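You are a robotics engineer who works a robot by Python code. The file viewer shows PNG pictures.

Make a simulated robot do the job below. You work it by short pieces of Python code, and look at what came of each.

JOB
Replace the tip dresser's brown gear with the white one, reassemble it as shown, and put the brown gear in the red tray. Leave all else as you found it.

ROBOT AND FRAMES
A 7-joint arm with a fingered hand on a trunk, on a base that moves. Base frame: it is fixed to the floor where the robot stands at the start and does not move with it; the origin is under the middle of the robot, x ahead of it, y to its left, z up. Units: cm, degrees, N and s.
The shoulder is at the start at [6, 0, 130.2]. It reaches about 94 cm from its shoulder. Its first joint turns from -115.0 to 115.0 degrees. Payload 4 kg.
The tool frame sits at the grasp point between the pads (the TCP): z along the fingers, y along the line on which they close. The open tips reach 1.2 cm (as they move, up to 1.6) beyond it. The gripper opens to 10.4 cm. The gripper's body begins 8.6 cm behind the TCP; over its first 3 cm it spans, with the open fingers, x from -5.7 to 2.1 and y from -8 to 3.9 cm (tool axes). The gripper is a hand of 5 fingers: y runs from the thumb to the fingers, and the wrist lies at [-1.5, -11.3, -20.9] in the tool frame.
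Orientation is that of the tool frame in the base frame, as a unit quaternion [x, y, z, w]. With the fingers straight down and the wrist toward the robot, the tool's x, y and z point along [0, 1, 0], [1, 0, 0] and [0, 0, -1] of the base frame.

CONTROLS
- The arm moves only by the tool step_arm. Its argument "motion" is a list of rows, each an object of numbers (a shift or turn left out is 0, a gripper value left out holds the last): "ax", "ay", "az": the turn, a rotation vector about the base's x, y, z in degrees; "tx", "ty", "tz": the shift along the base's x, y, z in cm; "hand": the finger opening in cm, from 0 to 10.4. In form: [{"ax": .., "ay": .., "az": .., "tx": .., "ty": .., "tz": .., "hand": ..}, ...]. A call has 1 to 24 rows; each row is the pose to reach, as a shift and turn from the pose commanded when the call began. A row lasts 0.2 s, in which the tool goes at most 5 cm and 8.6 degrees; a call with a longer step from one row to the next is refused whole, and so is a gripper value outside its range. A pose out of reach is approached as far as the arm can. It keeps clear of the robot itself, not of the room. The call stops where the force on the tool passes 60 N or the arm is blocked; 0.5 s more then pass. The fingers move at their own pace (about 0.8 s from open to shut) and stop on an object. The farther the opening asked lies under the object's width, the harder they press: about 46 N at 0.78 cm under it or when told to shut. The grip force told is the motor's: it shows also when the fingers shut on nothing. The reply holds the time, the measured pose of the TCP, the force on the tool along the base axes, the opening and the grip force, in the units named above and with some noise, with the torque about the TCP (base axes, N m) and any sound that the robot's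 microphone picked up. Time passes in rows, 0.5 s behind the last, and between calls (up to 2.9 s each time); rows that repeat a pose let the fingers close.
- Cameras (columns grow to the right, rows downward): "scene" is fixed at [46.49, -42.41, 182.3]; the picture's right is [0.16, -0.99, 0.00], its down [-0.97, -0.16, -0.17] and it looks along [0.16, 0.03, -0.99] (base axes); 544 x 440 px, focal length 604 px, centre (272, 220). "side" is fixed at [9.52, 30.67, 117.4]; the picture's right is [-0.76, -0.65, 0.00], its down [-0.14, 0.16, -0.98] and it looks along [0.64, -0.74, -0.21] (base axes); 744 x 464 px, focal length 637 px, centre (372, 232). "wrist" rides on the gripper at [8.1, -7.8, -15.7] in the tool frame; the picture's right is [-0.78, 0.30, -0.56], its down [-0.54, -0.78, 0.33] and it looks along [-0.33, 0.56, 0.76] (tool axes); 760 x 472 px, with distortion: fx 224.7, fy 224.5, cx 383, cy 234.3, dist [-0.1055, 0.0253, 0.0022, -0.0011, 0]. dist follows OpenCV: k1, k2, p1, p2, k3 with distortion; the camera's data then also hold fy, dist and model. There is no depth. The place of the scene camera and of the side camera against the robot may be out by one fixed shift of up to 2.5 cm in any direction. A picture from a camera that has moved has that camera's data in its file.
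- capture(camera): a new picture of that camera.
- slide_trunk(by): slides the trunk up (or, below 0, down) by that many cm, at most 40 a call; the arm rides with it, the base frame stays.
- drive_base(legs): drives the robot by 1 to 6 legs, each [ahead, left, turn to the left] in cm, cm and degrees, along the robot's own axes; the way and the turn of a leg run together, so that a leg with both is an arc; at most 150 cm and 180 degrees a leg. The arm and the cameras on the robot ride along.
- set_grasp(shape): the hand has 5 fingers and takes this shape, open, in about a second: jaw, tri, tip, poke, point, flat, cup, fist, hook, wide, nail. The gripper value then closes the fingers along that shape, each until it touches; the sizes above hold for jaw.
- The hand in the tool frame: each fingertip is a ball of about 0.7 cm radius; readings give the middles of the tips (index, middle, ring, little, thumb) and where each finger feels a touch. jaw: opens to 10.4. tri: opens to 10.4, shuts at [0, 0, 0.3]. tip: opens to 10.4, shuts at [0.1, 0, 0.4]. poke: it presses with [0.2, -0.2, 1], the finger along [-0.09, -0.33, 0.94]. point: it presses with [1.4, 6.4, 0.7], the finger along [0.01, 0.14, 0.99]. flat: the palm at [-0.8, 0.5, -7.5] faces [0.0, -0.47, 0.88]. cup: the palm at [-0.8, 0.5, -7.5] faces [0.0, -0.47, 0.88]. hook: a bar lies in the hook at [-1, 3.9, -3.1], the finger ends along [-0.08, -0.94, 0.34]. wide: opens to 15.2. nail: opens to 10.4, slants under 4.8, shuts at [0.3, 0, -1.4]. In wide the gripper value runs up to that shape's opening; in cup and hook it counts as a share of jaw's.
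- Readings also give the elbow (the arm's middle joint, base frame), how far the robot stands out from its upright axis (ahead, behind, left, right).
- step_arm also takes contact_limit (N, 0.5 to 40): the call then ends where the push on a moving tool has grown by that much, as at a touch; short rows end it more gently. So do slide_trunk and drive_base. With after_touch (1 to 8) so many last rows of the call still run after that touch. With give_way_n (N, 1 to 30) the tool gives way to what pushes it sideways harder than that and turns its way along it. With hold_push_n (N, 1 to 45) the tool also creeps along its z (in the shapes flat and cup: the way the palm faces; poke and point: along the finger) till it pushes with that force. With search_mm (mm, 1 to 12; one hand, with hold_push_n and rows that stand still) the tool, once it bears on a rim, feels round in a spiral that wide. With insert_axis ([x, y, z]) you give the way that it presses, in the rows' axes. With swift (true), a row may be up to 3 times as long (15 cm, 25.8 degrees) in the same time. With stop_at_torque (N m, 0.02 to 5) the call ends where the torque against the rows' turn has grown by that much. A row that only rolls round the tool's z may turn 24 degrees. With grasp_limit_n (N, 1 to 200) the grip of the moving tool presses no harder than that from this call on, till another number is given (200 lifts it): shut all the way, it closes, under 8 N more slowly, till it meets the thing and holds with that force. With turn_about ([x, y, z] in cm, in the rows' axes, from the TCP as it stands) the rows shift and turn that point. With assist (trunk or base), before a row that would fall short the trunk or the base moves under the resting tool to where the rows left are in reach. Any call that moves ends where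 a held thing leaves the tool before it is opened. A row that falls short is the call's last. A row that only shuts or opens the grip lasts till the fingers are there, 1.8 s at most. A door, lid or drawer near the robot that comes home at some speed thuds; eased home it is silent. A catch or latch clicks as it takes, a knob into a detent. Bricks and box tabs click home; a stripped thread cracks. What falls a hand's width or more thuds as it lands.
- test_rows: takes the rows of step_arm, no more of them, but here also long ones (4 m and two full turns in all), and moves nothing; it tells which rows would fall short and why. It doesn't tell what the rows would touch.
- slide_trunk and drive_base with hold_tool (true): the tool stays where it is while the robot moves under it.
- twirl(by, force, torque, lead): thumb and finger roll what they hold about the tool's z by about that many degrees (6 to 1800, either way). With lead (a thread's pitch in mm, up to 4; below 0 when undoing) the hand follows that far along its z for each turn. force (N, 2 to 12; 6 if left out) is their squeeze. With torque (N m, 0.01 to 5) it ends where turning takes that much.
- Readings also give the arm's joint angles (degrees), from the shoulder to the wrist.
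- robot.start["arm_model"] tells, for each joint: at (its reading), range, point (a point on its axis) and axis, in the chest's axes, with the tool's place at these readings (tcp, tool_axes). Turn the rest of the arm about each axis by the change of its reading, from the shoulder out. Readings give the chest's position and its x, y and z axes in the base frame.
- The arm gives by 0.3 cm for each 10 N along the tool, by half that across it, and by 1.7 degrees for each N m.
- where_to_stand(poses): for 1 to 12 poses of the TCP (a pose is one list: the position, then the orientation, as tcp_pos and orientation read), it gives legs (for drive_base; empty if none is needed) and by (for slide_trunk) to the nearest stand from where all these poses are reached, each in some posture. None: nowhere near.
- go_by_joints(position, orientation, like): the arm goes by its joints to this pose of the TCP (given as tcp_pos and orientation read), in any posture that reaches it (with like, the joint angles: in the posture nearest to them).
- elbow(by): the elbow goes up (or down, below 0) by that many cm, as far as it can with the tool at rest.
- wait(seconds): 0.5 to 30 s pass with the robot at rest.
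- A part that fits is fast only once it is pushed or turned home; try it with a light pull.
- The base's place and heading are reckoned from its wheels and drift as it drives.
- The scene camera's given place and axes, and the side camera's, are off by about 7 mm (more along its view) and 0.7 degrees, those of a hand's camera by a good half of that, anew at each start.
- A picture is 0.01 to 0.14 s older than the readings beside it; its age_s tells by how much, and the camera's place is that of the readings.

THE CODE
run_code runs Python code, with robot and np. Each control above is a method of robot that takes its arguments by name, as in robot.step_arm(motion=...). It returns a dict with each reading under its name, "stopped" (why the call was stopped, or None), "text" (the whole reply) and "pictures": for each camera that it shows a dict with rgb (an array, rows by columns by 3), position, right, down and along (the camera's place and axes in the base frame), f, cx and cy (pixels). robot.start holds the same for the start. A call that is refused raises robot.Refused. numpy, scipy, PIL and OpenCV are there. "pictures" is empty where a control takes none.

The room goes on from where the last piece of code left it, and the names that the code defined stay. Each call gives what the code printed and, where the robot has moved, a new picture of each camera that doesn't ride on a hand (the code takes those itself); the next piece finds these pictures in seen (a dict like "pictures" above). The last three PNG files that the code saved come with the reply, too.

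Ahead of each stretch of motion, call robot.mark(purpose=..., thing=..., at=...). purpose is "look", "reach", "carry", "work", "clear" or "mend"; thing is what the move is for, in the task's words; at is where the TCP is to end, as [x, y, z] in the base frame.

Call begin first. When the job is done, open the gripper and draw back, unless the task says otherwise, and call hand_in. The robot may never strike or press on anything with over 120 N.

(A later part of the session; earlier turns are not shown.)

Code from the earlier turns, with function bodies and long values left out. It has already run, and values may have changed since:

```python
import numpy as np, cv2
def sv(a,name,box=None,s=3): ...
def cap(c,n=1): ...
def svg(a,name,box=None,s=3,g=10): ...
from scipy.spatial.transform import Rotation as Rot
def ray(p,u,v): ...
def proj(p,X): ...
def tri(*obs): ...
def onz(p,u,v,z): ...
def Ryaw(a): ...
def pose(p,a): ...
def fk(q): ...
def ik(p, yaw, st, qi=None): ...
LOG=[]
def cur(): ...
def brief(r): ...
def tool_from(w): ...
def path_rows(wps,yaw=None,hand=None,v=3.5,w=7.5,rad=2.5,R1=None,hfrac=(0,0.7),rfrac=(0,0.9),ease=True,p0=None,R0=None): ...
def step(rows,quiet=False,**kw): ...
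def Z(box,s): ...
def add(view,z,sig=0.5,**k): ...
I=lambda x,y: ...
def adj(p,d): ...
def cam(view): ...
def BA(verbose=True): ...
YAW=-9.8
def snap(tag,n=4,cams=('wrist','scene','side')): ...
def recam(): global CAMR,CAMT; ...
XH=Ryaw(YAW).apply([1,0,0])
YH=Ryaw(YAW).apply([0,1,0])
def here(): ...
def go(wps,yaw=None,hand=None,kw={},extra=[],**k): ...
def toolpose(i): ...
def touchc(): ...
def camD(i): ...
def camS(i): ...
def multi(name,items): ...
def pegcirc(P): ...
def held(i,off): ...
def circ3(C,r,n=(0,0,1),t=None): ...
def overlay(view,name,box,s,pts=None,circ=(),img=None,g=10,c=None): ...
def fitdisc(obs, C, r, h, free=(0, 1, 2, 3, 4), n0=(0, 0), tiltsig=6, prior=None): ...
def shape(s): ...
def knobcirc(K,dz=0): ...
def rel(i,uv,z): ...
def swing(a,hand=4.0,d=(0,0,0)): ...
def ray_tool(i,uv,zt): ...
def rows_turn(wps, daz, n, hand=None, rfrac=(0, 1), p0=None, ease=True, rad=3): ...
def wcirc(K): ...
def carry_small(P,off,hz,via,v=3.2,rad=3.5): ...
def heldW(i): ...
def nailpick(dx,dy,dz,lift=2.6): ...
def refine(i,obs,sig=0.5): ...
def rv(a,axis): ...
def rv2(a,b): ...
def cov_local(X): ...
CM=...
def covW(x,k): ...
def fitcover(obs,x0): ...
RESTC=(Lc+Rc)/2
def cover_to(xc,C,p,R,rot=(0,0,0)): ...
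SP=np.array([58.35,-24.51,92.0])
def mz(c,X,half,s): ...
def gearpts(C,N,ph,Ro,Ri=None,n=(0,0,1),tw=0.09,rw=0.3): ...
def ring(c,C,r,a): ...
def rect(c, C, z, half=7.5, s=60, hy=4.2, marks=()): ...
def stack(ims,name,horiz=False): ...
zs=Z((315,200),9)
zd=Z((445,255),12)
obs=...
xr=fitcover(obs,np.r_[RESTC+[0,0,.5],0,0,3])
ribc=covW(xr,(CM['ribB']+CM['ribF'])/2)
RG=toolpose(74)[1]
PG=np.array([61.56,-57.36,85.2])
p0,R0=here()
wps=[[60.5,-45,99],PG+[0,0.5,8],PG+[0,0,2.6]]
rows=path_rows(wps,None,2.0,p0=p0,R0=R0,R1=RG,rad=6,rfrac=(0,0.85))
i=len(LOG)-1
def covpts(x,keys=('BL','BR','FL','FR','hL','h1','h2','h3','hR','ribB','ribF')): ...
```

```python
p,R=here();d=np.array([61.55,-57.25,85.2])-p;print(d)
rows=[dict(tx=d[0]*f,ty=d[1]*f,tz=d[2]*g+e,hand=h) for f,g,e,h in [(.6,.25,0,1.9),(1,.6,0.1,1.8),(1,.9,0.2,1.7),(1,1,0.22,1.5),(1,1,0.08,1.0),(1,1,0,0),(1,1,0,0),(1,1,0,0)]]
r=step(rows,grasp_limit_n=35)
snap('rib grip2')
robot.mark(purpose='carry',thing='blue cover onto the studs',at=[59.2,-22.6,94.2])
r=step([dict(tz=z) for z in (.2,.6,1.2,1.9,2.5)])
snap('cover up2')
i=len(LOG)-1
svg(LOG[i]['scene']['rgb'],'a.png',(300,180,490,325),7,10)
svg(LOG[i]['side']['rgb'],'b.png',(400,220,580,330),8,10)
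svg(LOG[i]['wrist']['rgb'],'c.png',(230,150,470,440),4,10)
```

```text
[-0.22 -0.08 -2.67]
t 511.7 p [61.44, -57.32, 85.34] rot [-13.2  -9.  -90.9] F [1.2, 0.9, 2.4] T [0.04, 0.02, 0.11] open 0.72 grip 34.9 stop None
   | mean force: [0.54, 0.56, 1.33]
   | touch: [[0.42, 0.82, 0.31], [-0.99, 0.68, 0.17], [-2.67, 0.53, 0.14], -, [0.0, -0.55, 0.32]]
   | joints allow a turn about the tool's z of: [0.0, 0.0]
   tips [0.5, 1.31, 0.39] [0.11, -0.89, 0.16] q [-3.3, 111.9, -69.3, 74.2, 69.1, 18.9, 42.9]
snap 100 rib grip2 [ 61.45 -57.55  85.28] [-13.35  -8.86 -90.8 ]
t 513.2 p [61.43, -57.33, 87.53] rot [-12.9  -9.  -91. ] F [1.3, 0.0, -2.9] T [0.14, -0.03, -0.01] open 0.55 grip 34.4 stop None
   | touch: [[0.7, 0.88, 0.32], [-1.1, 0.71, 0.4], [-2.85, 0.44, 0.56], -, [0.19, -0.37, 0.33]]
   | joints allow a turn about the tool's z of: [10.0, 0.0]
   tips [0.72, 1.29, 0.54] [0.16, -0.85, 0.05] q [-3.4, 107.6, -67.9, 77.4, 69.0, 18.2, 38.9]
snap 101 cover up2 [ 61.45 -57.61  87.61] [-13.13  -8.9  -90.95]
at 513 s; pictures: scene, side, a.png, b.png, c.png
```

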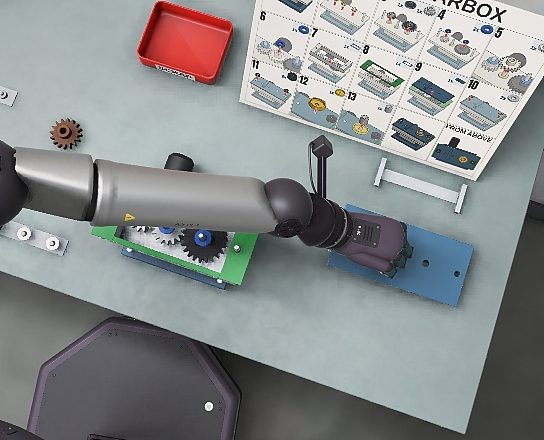

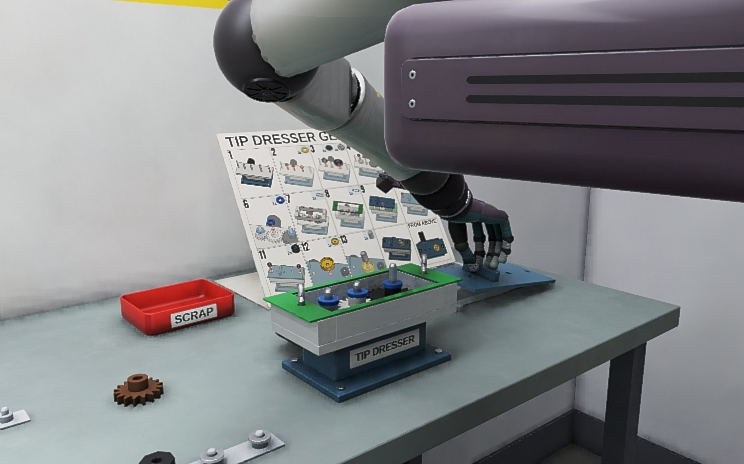

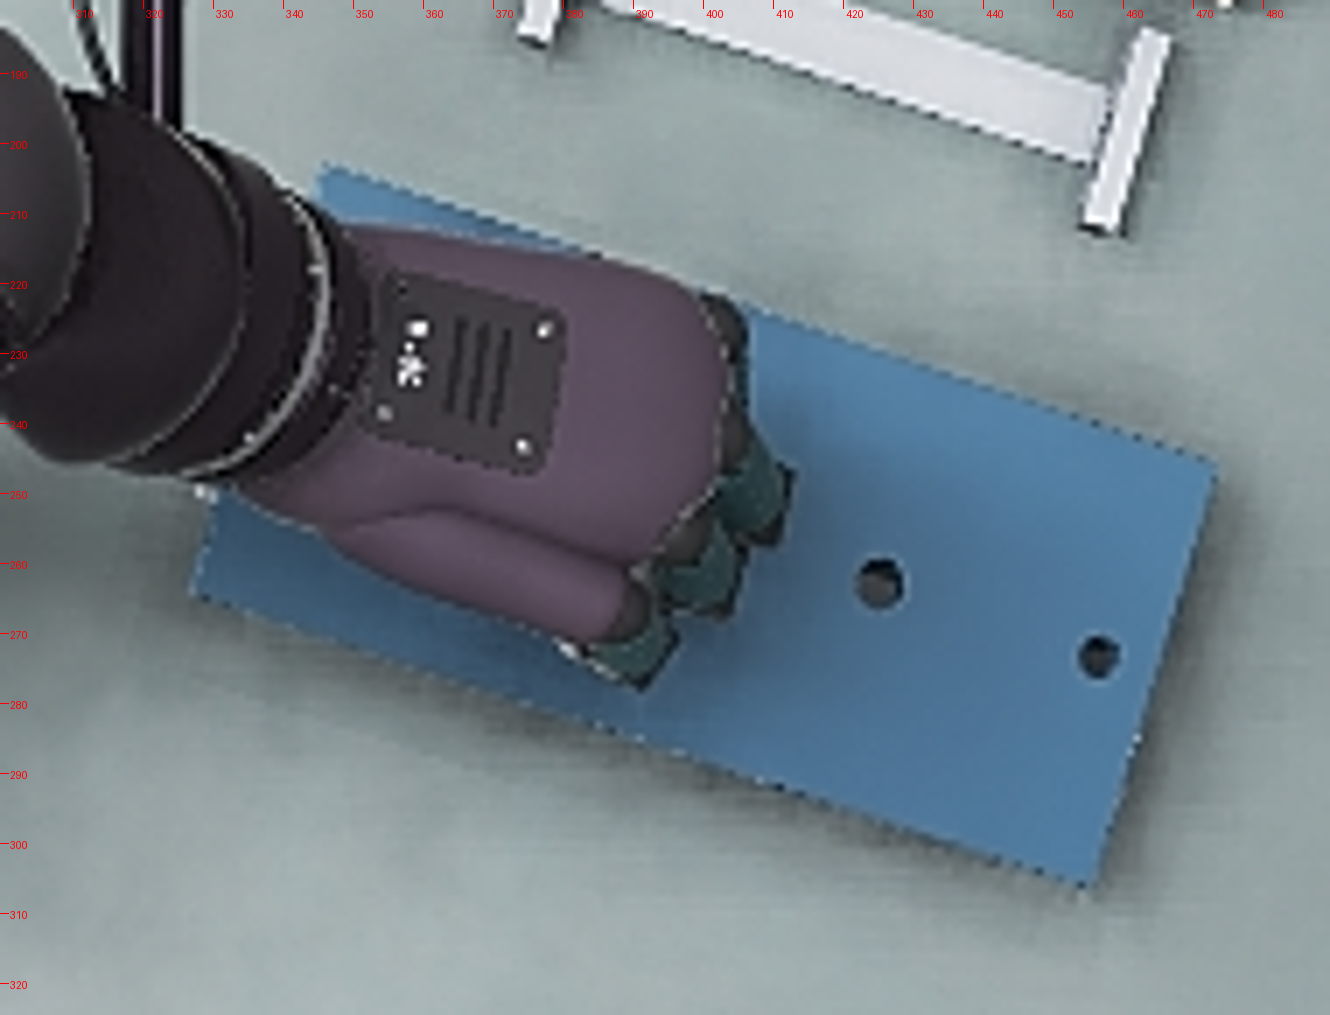

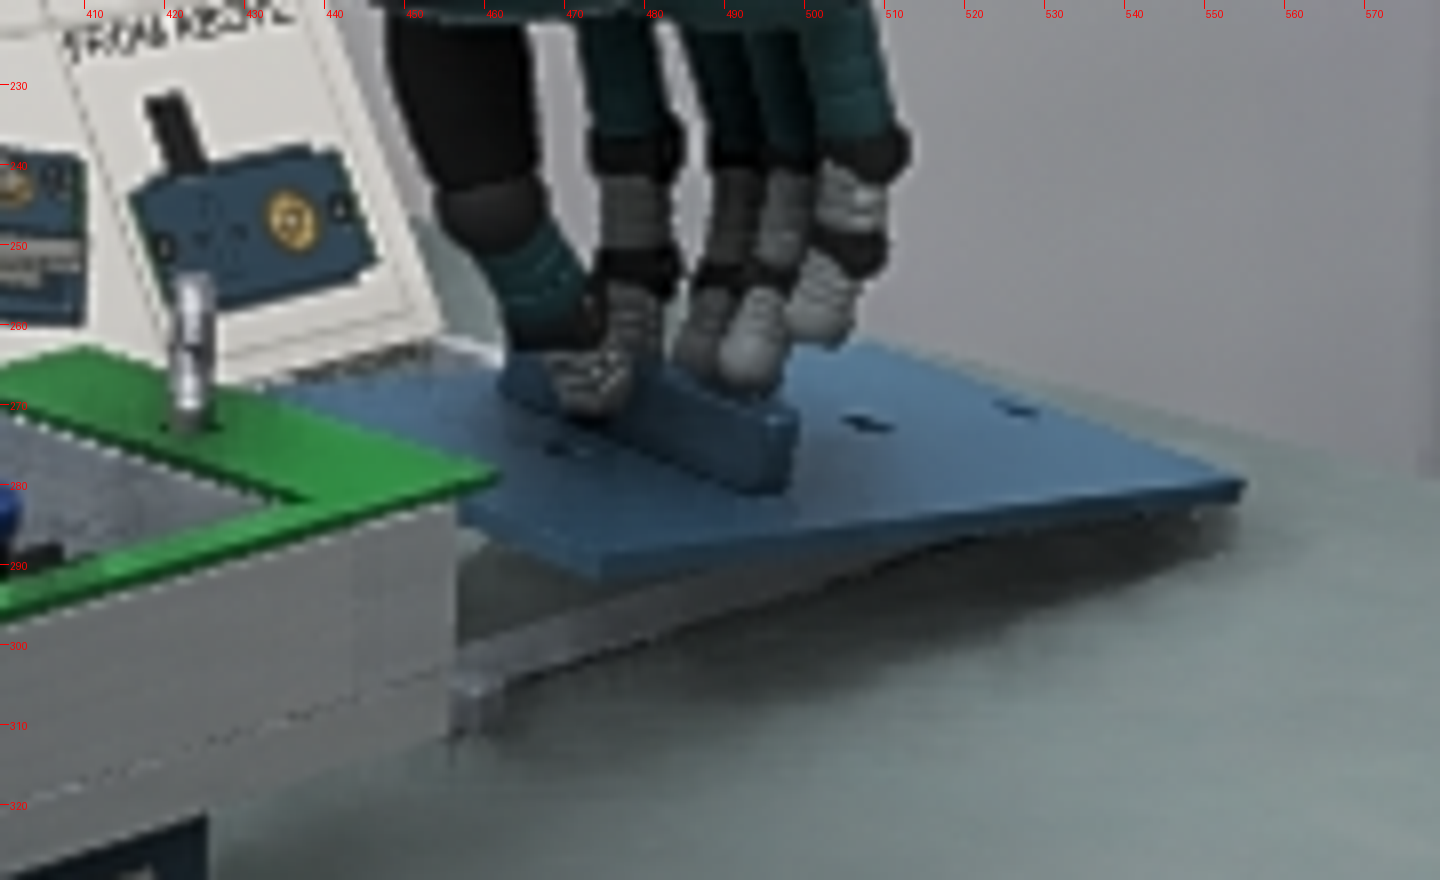

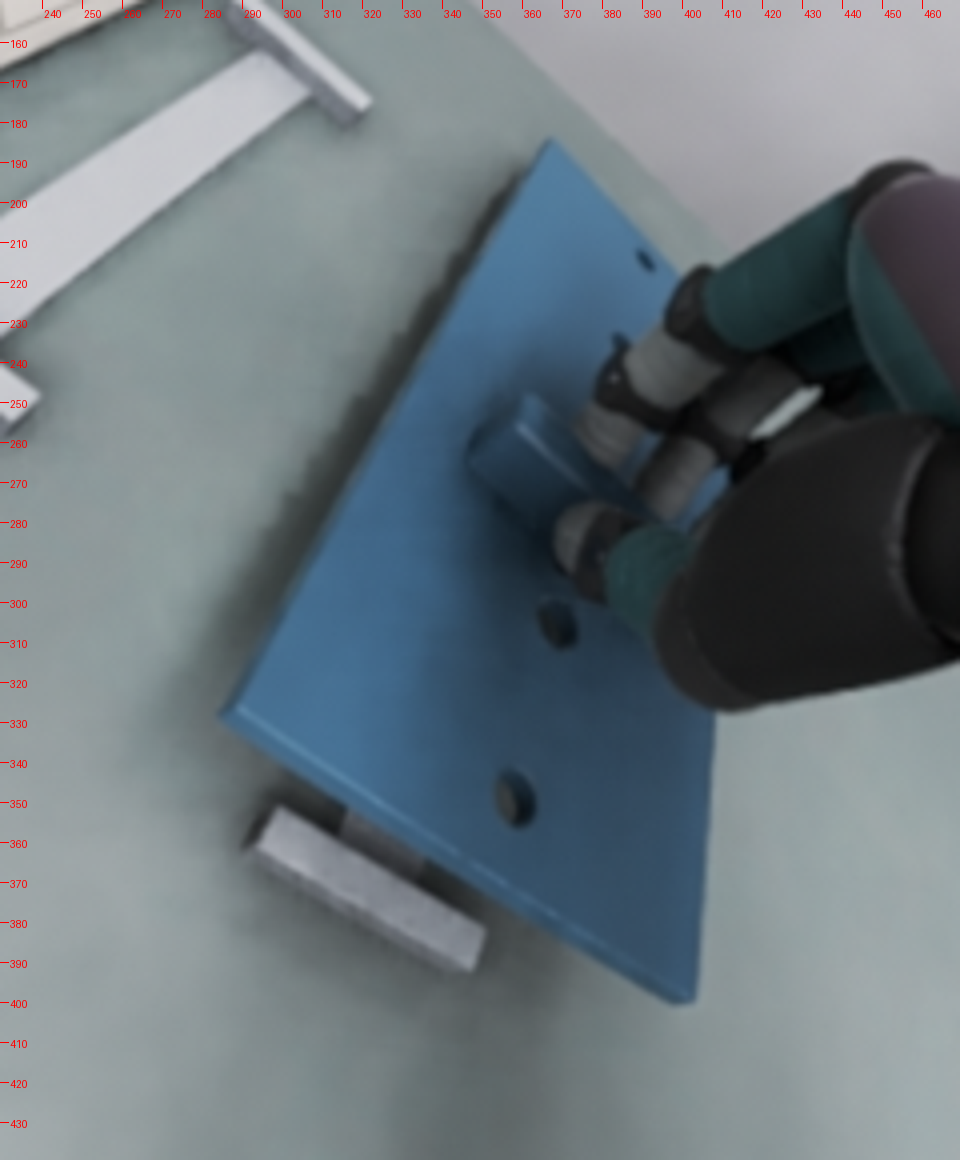

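```python
zs=Z((300,180),7);zd=Z((400,220),8);zw=Z((230,150),4)
i=101
obs=[(camS(i),'BL',zs(326,161),1),(camS(i),'BR',zs(1218,465),1),(camS(i),'FR',zs(1091,888),1),(camS(i),'FL',zs(189,590),1),(camS(i),'h3',zs(881,583),1),(camS(i),'hR',zs(1099,657),1),
(camD(i),'FL',zd(598,551),1),(camD(i),'FR',zd(1247,479),1),(camD(i),'hR',zd(1018,409),.7),(camD(i),'h3',zd(868,423),.7),(camD(i),'BR',zd(868,340),.7),
(cam(i),'BL',zw(238,705),.5),(cam(i),'BR',zw(552,140),.5),(cam(i),'FL',zw(695,997),.5),(cam(i),'hL',zw(517,798),.3),(cam(i),'h1',zw(558,625),.3)]
xc=fitcover(obs,np.r_[RESTC+[0,0,2],0,0,0])
print({k:covW(xc,k).round(2) for k in ('BL','BR','FL','FR','hR','ribB','ribF')})
p,R=toolpose(i);print('cover in tool',R.inv().apply(xc[:3]-p),'ribB',R.inv().apply(covW(xc,'ribB')-p),'ribF',R.inv().apply(covW(xc,'ribF')-p))
print(LOG[i]['r']['fingertips'],LOG[i]['r']['touch'])
```

```text
cover [ 60.55 -61.05  85.44] rot about XH,YH,z [-6.1  8.6  1.2] res [ 1.  -0.   0.7  0.   0.4 -0.2  0.9 -0.1  0.1  0.3  0.6 -0.2  0.1 -0.6 -0.2  0.5 -0.2  0.2  0.2  0.1  0.5  0.1 -0.2  0.7 -0.2 -0.  -0.1  1.8 -0.2
  0.3 -0.1  0.4]
{'BL': array([ 67.06, -51.08,  87.61]), 'BR': array([ 63.99, -72.6 ,  84.34]), 'FL': array([ 57.12, -49.49,  86.5 ]), 'FR': array([ 54.03, -71.01,  83.28]), 'hR': array([ 59.24, -70.43,  84.03]), 'ribB': array([ 64.15, -58.15,  88.08]), 'ribF': array([ 57.5 , -57.13,  87.38])}
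cover in tool [-0.71  2.82  2.98] ribB [ 2.69  0.59 -0.46] ribF [-3.96 -0.45  0.3 ]
[[0.72, 1.29, 0.54], [-1.2, 1.22, 0.41], [-2.7, 0.61, -0.14], [-4.31, 0.84, -1.22], [0.16, -0.85, 0.05]] [[0.7, 0.88, 0.32], [-1.1, 0.71, 0.4], [-2.85, 0.44, 0.56], None, [0.19, -0.37, 0.33]]
at 513 s; pictures: none, as the robot has not moved
```

```python
robot.mark(purpose='mend',thing='blue cover back on the rest, for a deeper grip',at=[61.45,-57.35,85.3])
r=step([dict(tz=z) for z in (-.4,-.9,-1.4,-1.8,-2.1,-2.3)],contact_limit=7)
snap('cover down2')
i=len(LOG)-1
overlay(None,'a.png',(300,180,490,325),7,covpts(xr),c=camS(i))
overlay(None,'b.png',(400,220,580,330),8,covpts(xr),c=camD(i))
```

```text
t 514.7 p [61.36, -57.37, 85.57] rot [-13.4  -9.1 -91. ] F [-0.4, 0.9, 2.9] T [-0.04, 0.21, -0.04] open 0.59 grip 35.0 stop None
   | touch: [[0.72, 0.86, 0.35], [-1.13, 0.57, 0.32], [-2.72, 0.39, 0.47], -, [0.14, -0.5, 0.2]]
   | joints allow a turn about the tool's z of: [0.0, 0.0]
   tips [0.67, 1.21, 0.46] [0.07, -0.95, 0.18] q [-3.3, 111.4, -69.2, 74.5, 68.1, 18.9, 43.5]
snap 102 cover down2 [ 61.44 -57.55  85.71] [-13.56  -9.04 -91.06]
at 515 s; pictures: scene, side, a.png, b.png
```

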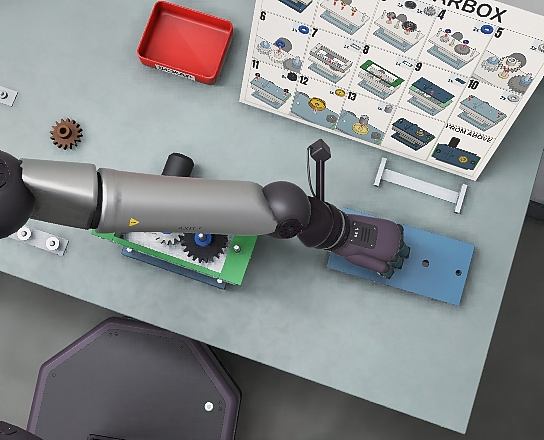

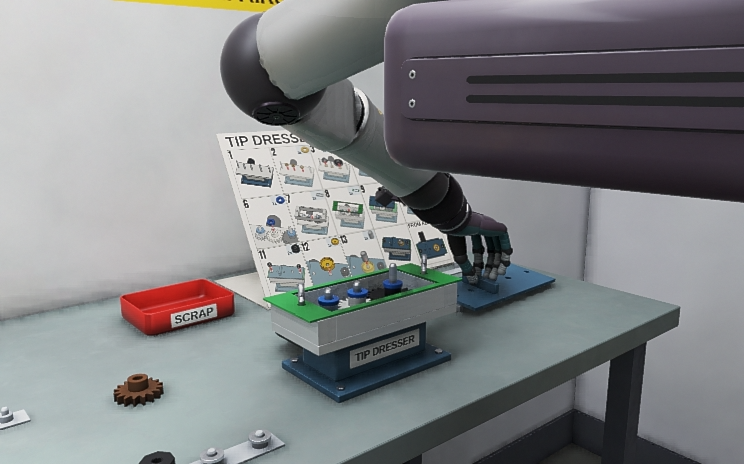

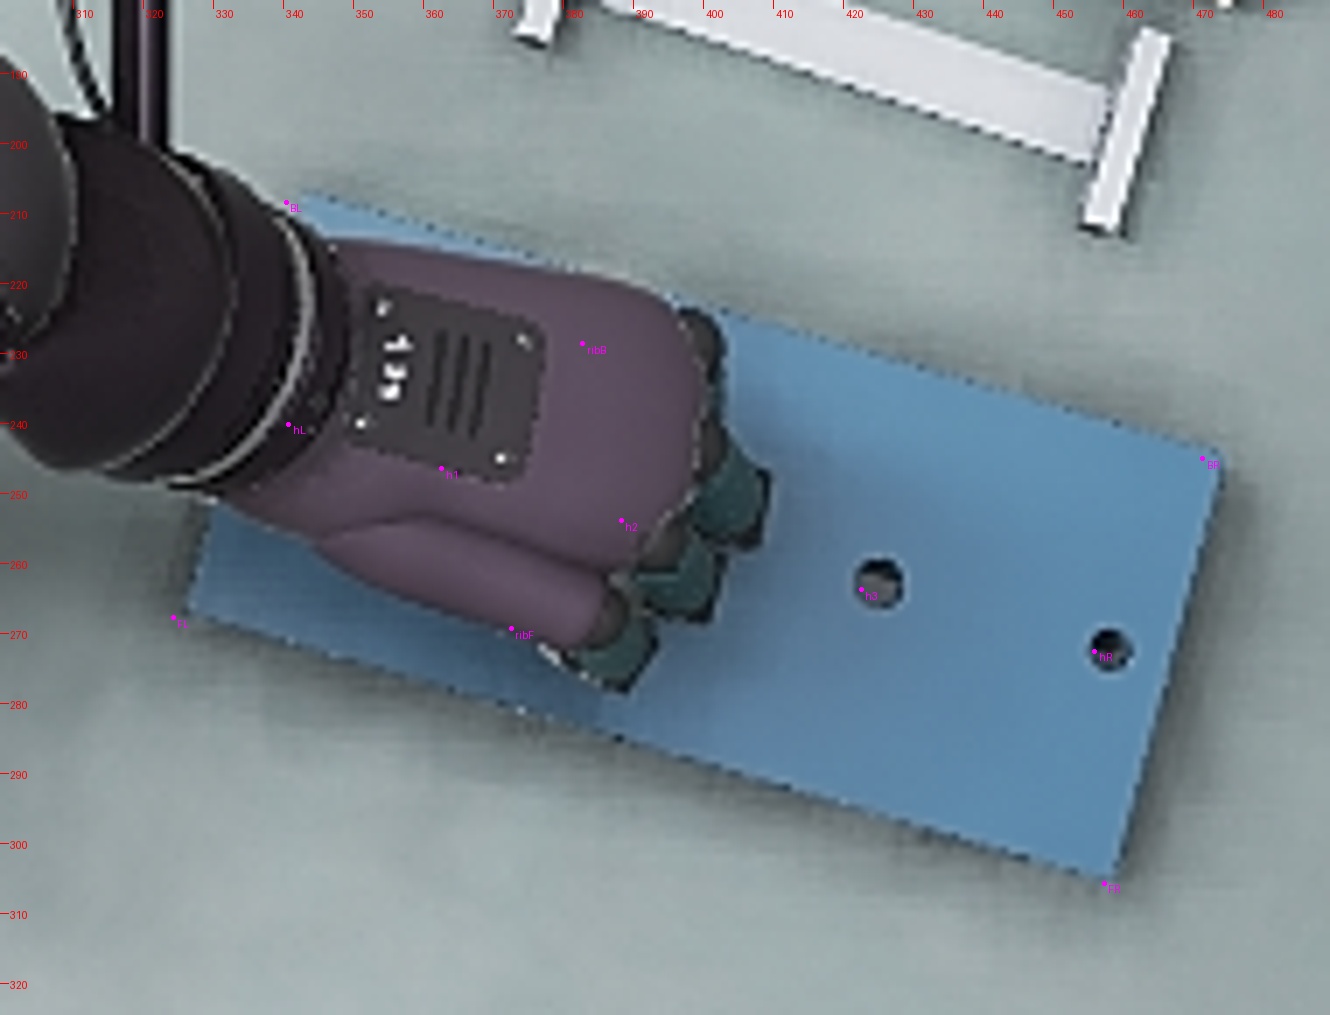

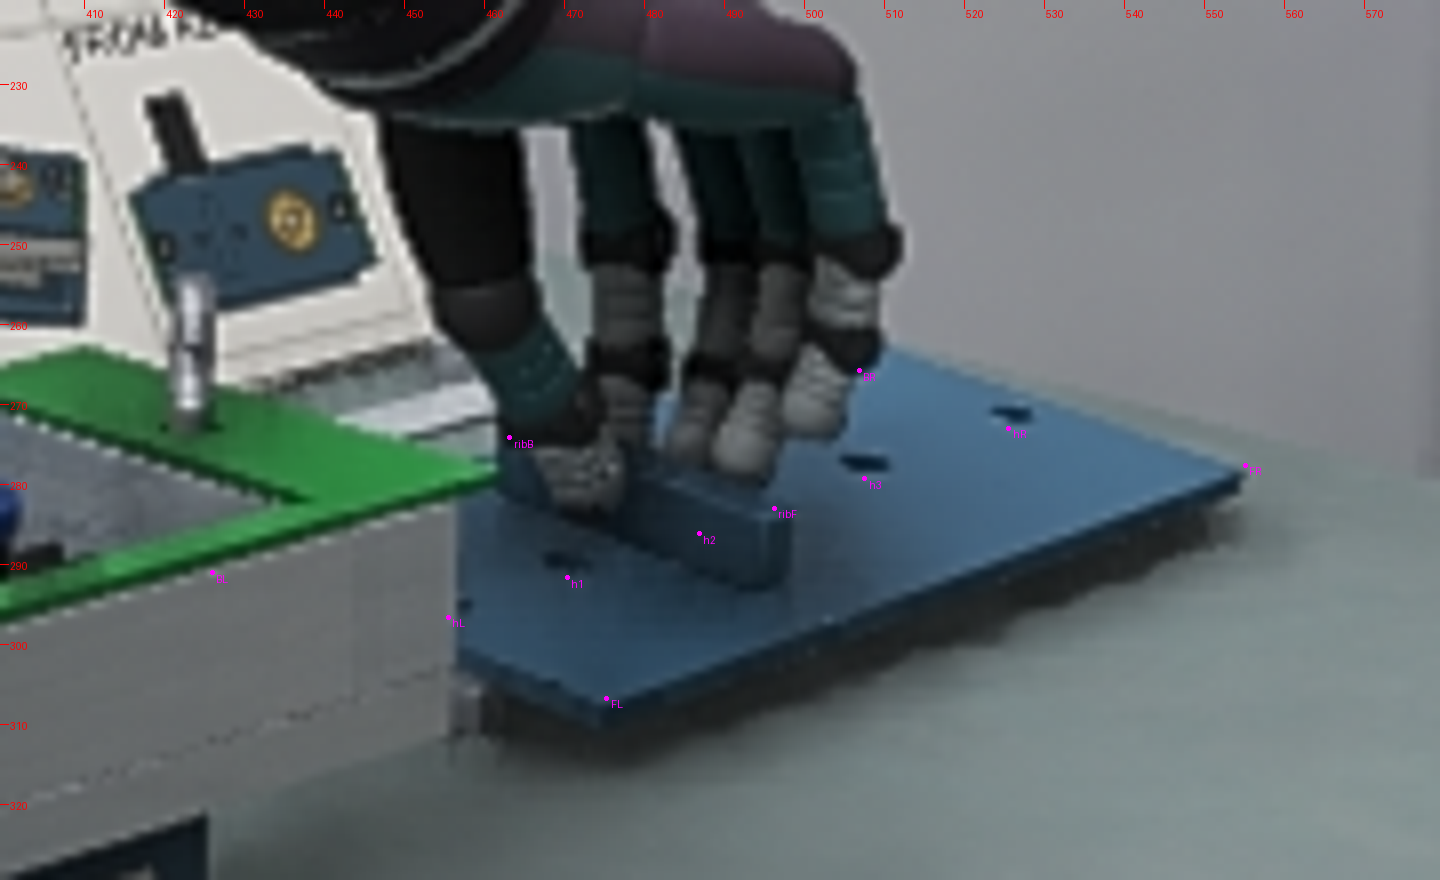

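```python
step([dict(hand=0.6),dict(hand=1.0),dict(hand=1.5),dict(hand=1.9,tz=0.3)],quiet=True)
def Rrib(yawc,roll):
    dirv=Rot.from_euler('z',yawc,degrees=True).apply(YH)
    return Rot.from_rotvec(np.radians(roll)*dirv)*Ryaw(YAW-90+yawc)
RG2=Rrib(3.0,-10)
p0,R0=here()
r=go([p0+[-0.1,0,1.2],[60.95,-57.35,87.9]],None,None,R1=RG2,v=1.2,rfrac=(0.25,1))
shape('tri')
snap('tri over rib')
i=len(LOG)-1
overlay(None,'a.png',(300,180,490,325),7,covpts(xr),c=camS(i))
overlay(None,'b.png',(400,220,580,330),8,covpts(xr),c=camD(i))
overlay(None,'c.png',(230,150,470,440),4,covpts(xr),c=cam(i))
```

```text
t 517.8 p [60.96, -57.22, 87.91] rot [ -8.5  -7.6 -96.2] F [0.1, -0.1, 0.1] T [-0.01, -0.02, 0.02] open 1.97 grip 0.0 stop None
   | joints allow a turn about the tool's z of: [100.0, 0.0]
   tips [0.58, 1.63, 0.41] [0.08, -1.85, 0.24] q [-1.3, 104.7, -66.5, 77.3, 68.9, 21.2, 40.2]
snap 103 tri over rib [ 60.89 -57.44  87.92] [ -8.48  -7.53 -96.28]
at 519 s; pictures: scene, side, a.png, b.png, c.png
```

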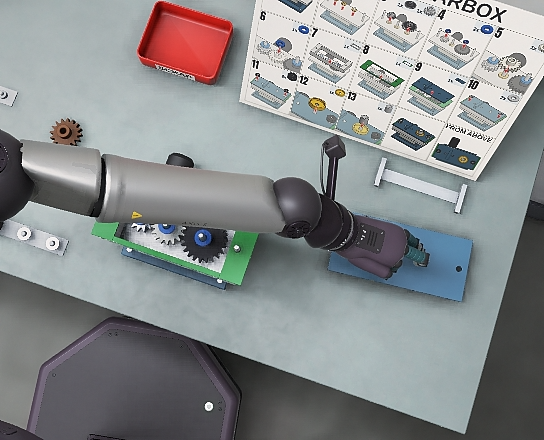

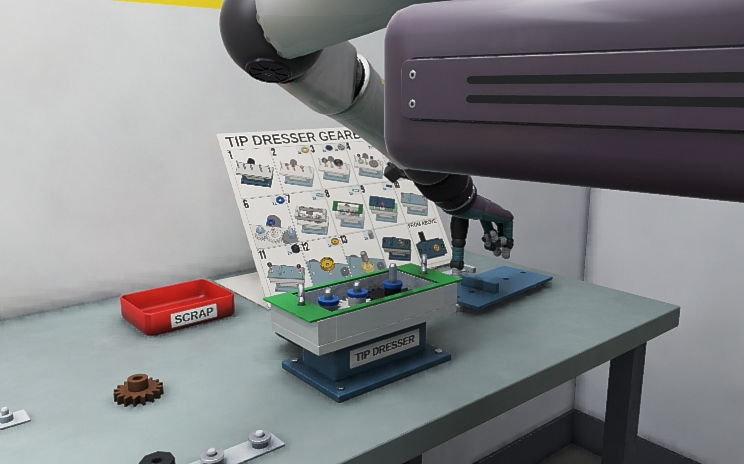

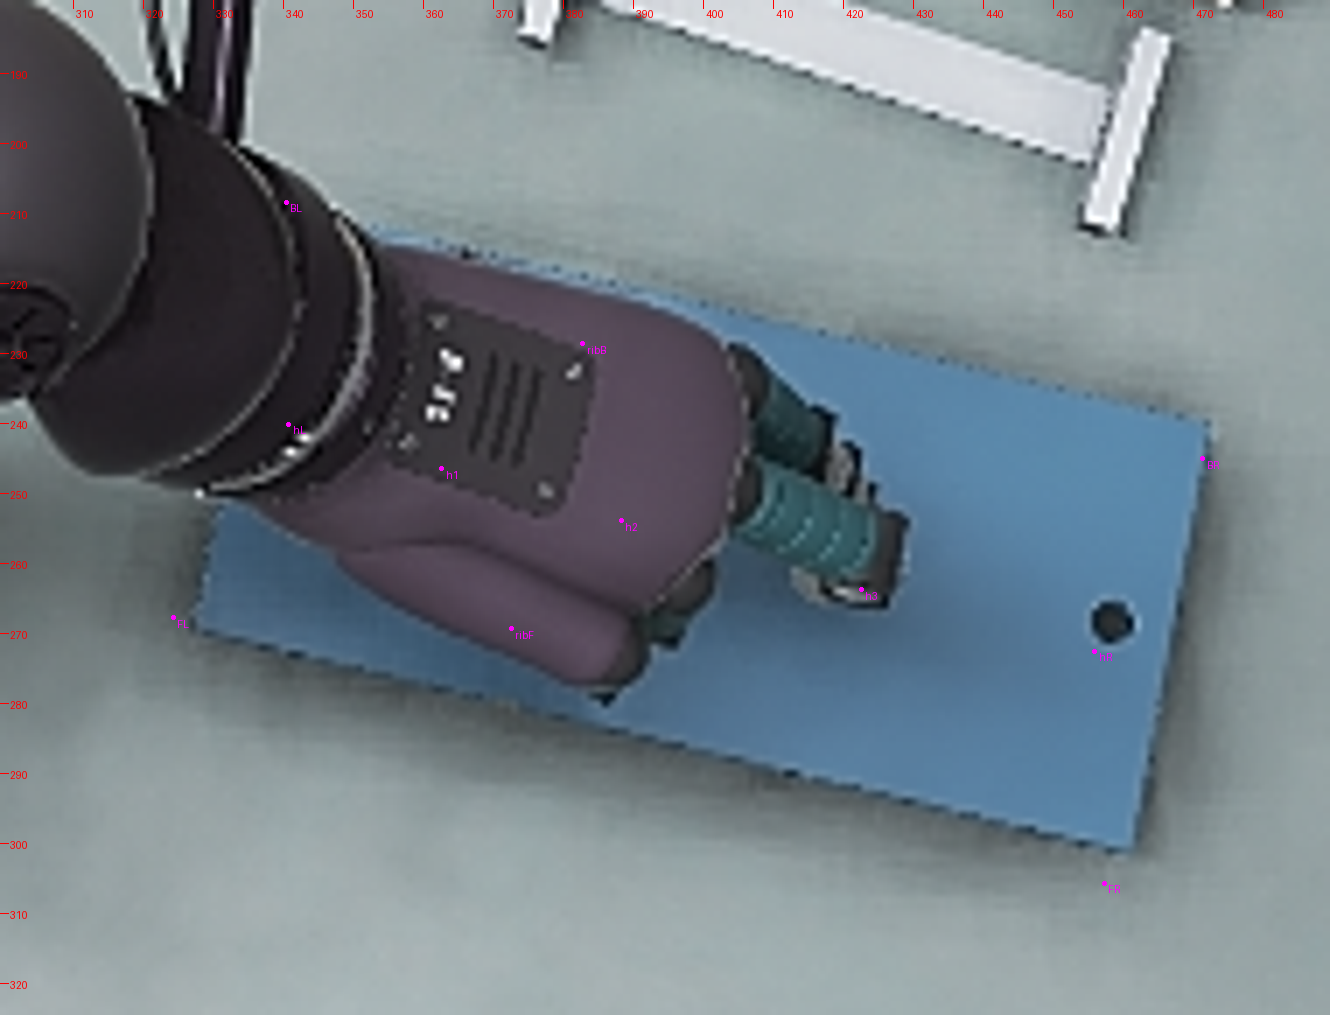

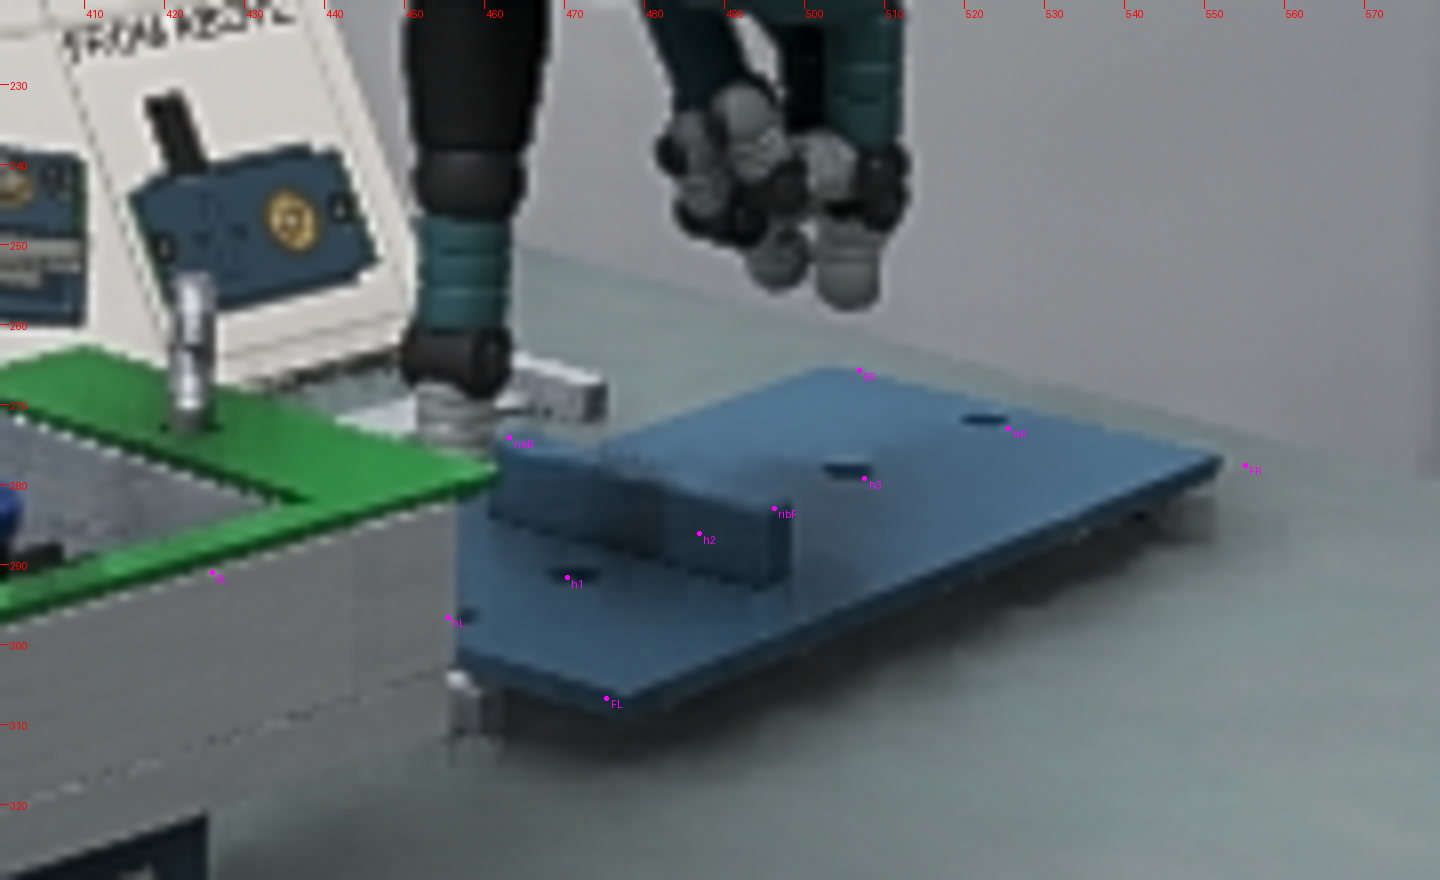

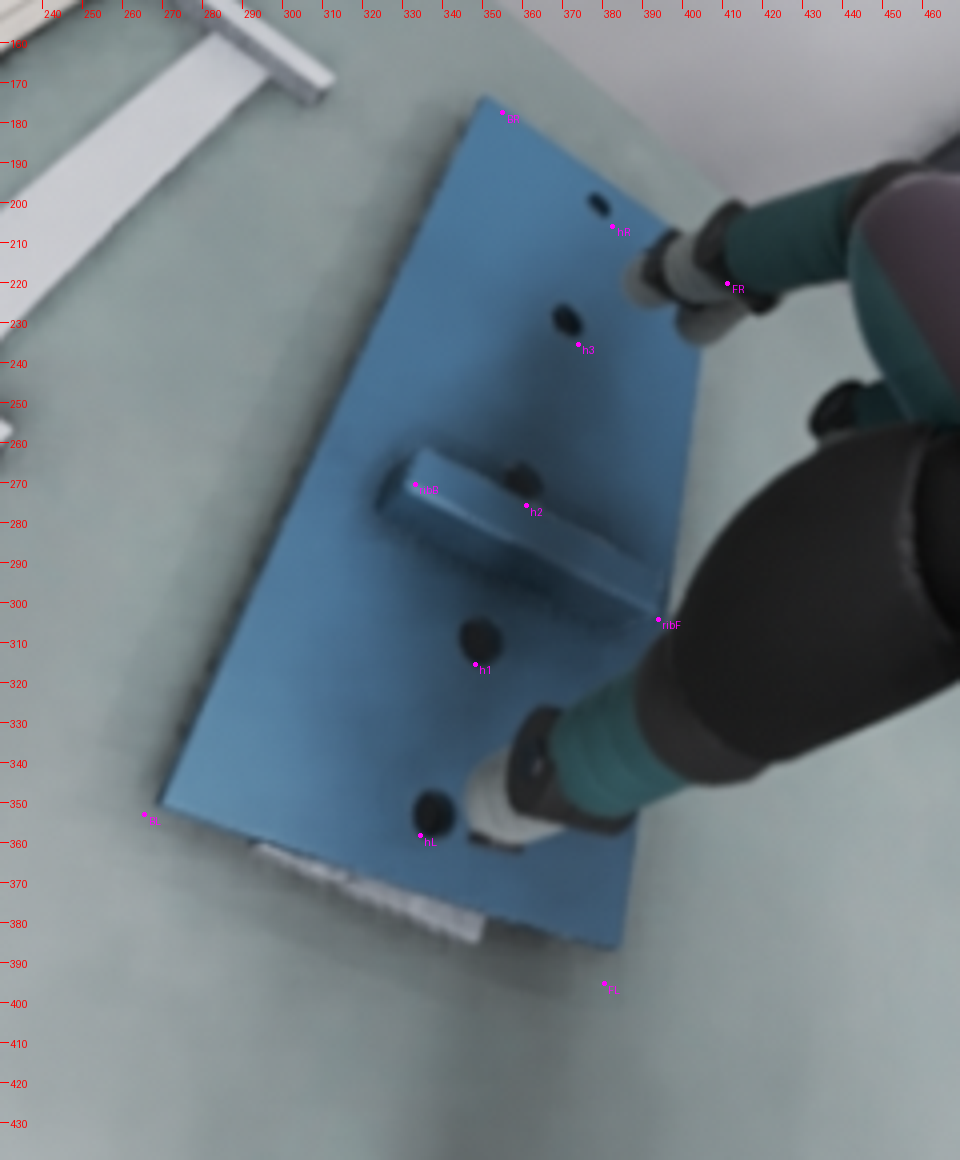

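```python
zs=Z((300,180),7);zd=Z((400,220),8);zw=Z((230,150),4)
i=103
obs=[(camS(i),'BR',zs(1211,421),1),(camS(i),'FR',zs(1134,851),1),(camS(i),'FL',zs(193,629),1),(camS(i),'hR',zs(1112,622),1),
(camD(i),'FL',zd(625,697),1),(camD(i),'FR',zd(1223,457),1),(camD(i),'hR',zd(985,419),.7),(camD(i),'h3',zd(848,470),.7),(camD(i),'BR',zd(828,366),.7),(camD(i),'h1',zd(573,575),.7),
(cam(i),'BL',zw(161,802),.2),(cam(i),'BR',zw(486,95),.2),(cam(i),'FL',zw(620,949),.2),(cam(i),'hL',zw(434,814),.2),(cam(i),'h1',zw(481,641),.2),(cam(i),'h3',zw(568,320),.2),(cam(i),'hR',zw(600,204),.2)]
xr=fitcover(obs,np.r_[RESTC+[0,0,.8],0,0,5])
ribc=covW(xr,(CM['ribB']+CM['ribF'])/2);print('rib top centre',ribc)
xw=fitcover([(c,k,uv,1) for c,k,uv,w in obs if w==.2]+[(cam(i),'ribB',zw(415,468),1)],xr)
print('rib by wrist only',covW(xw,(CM['ribB']+CM['ribF'])/2),toolpose(i)[0],here()[0])
for k in ('BL','FL','BR','FR'): print(k,round((covW(xr,k)-RESTC)@XH,2),round((covW(xr,k)-RESTC)@YH,2))
```

```text
cover [ 60.8  -61.16  83.62] rot about XH,YH,z [-0.8  0.2  5.6] res [ 0.3  0.3 -0.1  0.1  0.2 -0.   0.3 -0.2  0.4 -0.2 -0.2 -0.  -0.   0.1  0.2  0.2  0.1 -0.3 -0.1 -0.2 -0.3  0.5 -0.2  0.  -0.4  0.4 -0.3  0.3 -0.3
  0.4 -0.2  0.4 -0.3  0.2]
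rib top centre [ 61.03 -57.46  85.41]
cover [ 60.72 -61.33  83.72] rot about XH,YH,z [ 0.5 -0.   5.5] res [ 0.1  0.1 -0.2 -0.3  0.1  0.  -0.  -0.4 -0.1  0.4  0.4  0.7 -0.1 -0.  -0.1 -0.3]
rib by wrist only [ 61.   -57.63  85.5 ] [ 60.89 -57.44  87.92] [ 60.92 -57.32  87.92]
BL 11.28 4.5
FL 10.3 -5.58
BR -10.59 6.65
FR -11.58 -3.44
at 521 s; pictures: none, as the robot has not moved
```

```python
robot.mark(purpose='reach',thing='blue cover, by its rib',at=[61.0,-57.35,85.0])
RG2=Rrib(5.6,-10);p,R=here();a=np.degrees((RG2*R.inv()).as_rotvec())
d=np.array([0.11,-0.17,0])+0.10*XH-0.03*YH;print(d,a)
rows=[dict(tx=d[0]*f,ty=d[1]*f,tz=z,hand=h,ax=a[0]*f,ay=a[1]*f,az=a[2]*f) for f,z,h in [(.3,0,7),(.6,-.1,4),(1,-.3,2.2),(1,-.7,1.9),(1,-1.3,1.8),(1,-2.0,1.7),(1,-2.45,1.5),(1,-2.62,1.1)]]
r=step(rows)
r=step([{}]*6,hold_push_n=2.5)
r=step([dict(hand=0)]*4,grasp_limit_n=38)
snap('rib grip3')
i=len(LOG)-1
overlay(None,'b.png',(400,220,580,330),8,covpts(xr),c=camD(i))
overlay(None,'c.png',(300,210,440,340),7,covpts(xr),c=cam(i))
```

```text
[ 0.1  -0.07  0.  ] [ 0.08 -0.01  2.36]
t 524.3 p [60.85, -57.34, 85.37] rot [ -8.   -7.6 -94. ] F [0.2, -0.4, -0.4] T [-0.01, 0.01, 0.0] open 1.33 grip 7.2 stop None
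   | touch: [[0.95, 0.54, 0.29], [-0.96, 0.53, 0.19], -, -, [0.02, -0.68, 0.35]]
   | joints allow a turn about the tool's z of: [90.0, 0.0]
   tips [1.0, 1.09, 0.44] [0.06, -1.37, 0.14] q [0.3, 105.8, -63.6, 75.6, 69.9, 17.1, 37.7]
t 526.2 p [60.92, -57.43, 85.28] rot [ -8.1  -7.7 -94. ] F [0.7, 0.0, 0.0] T [-0.04, 0.0, -0.05] open 0.98 grip 1.1 stop None
   | mean force: [0.06, -1.09, 1.29]
   | touch: [[0.93, 0.36, 0.25], [-0.9, 0.4, 0.2], -, -, [-0.06, -0.86, 0.36]]
   | joints allow a turn about the tool's z of: [90.0, 0.0]
   tips [0.87, 1.0, 0.43] [0.01, -1.45, 0.36] q [0.5, 106.2, -63.7, 75.1, 69.8, 17.1, 38.2]
t 527.6 p [61.04, -57.28, 85.26] rot [ -8.   -7.6 -94. ] F [0.6, 0.3, -0.7] T [0.04, 0.03, 0.02] open 0.5 grip 38.0 stop None
   | mean force: [0.29, -0.01, 0.24]
   | touch: [[0.9, 0.52, 0.31], [-0.92, 0.49, 0.34], -, -, [0.16, -0.7, 0.34]]
   | joints allow a turn about the tool's z of: [90.0, 0.0]
   tips [0.95, 0.87, 0.31] [0.16, -1.14, 0.22] q [0.4, 106.1, -63.6, 75.2, 69.9, 17.0, 38.1]
snap 104 rib grip3 [ 60.92 -57.46  85.07] [ -7.97  -7.75 -94.14]
at 528 s; pictures: scene, side, b.png, c.png
```

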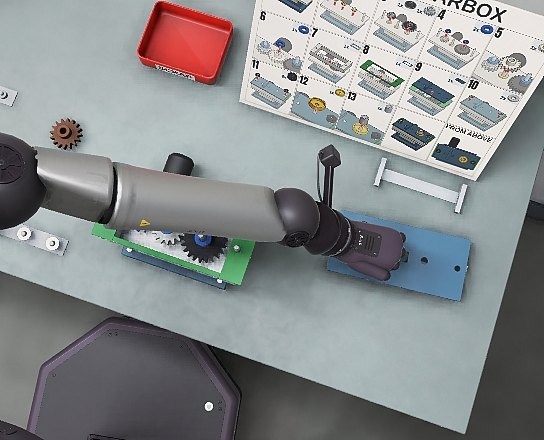

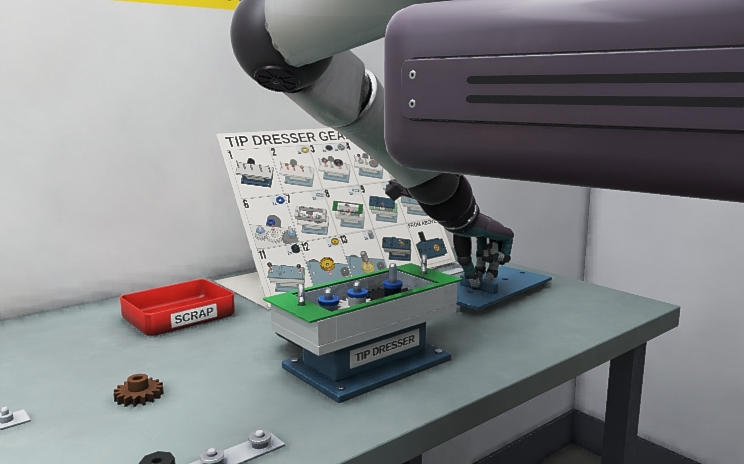

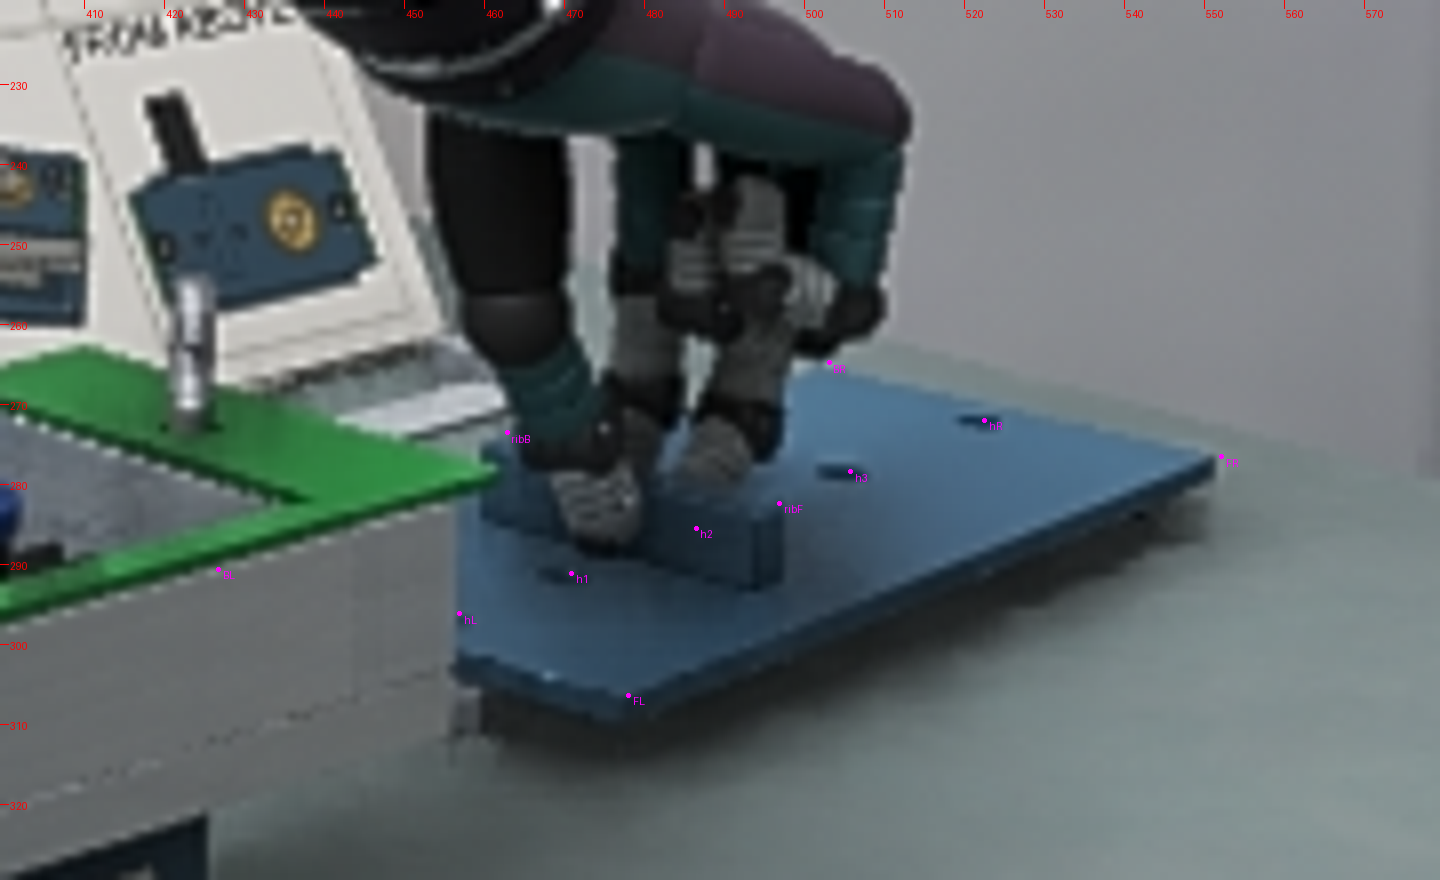

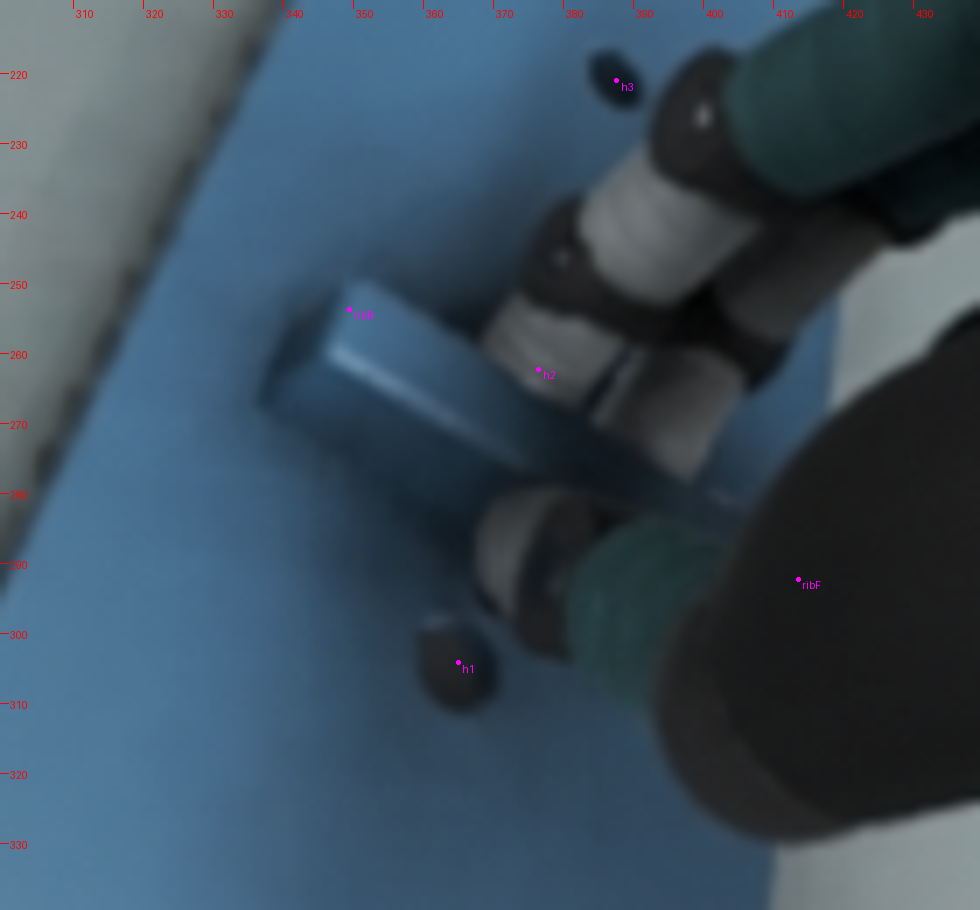

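```python
robot.mark(purpose='carry',thing='blue cover onto the studs',at=[58.8,-22.4,94.2])
dirv=Rot.from_euler('z',5.6,degrees=True).apply(YH)
r=step([dict(tz=z,**rv(a,dirv)) for z,a in ((.2,-1),(.6,-3),(1.2,-5),(1.9,-6),(2.6,-6))])
snap('cover up3')
i=len(LOG)-1
svg(LOG[i]['scene']['rgb'],'a.png',(300,180,490,325),7,10)
svg(LOG[i]['side']['rgb'],'b.png',(400,220,580,330),8,10)
svg(LOG[i]['wrist']['rgb'],'c.png',(230,150,470,440),4,10)
```

```text
t 529.3 p [60.92, -57.29, 87.96] rot [-12.8 -12.1 -93.4] F [0.5, 0.6, -3.7] T [0.16, 0.02, 0.01] open 0.5 grip 38.0 stop None
   | touch: [[0.79, 0.59, 0.31], [-0.95, 0.57, 0.37], -, -, [-0.01, -0.8, 0.27]]
   | joints allow a turn about the tool's z of: [10.0, 0.0]
   tips [0.83, 0.93, 0.36] [0.0, -1.12, 0.23] q [-4.6, 108.3, -67.6, 79.0, 68.2, 16.8, 43.9]
snap 105 cover up3 [ 61.04 -57.44  87.89] [-12.88 -11.98 -93.42]
at 529 s; pictures: scene, side, a.png, b.png, c.png
```

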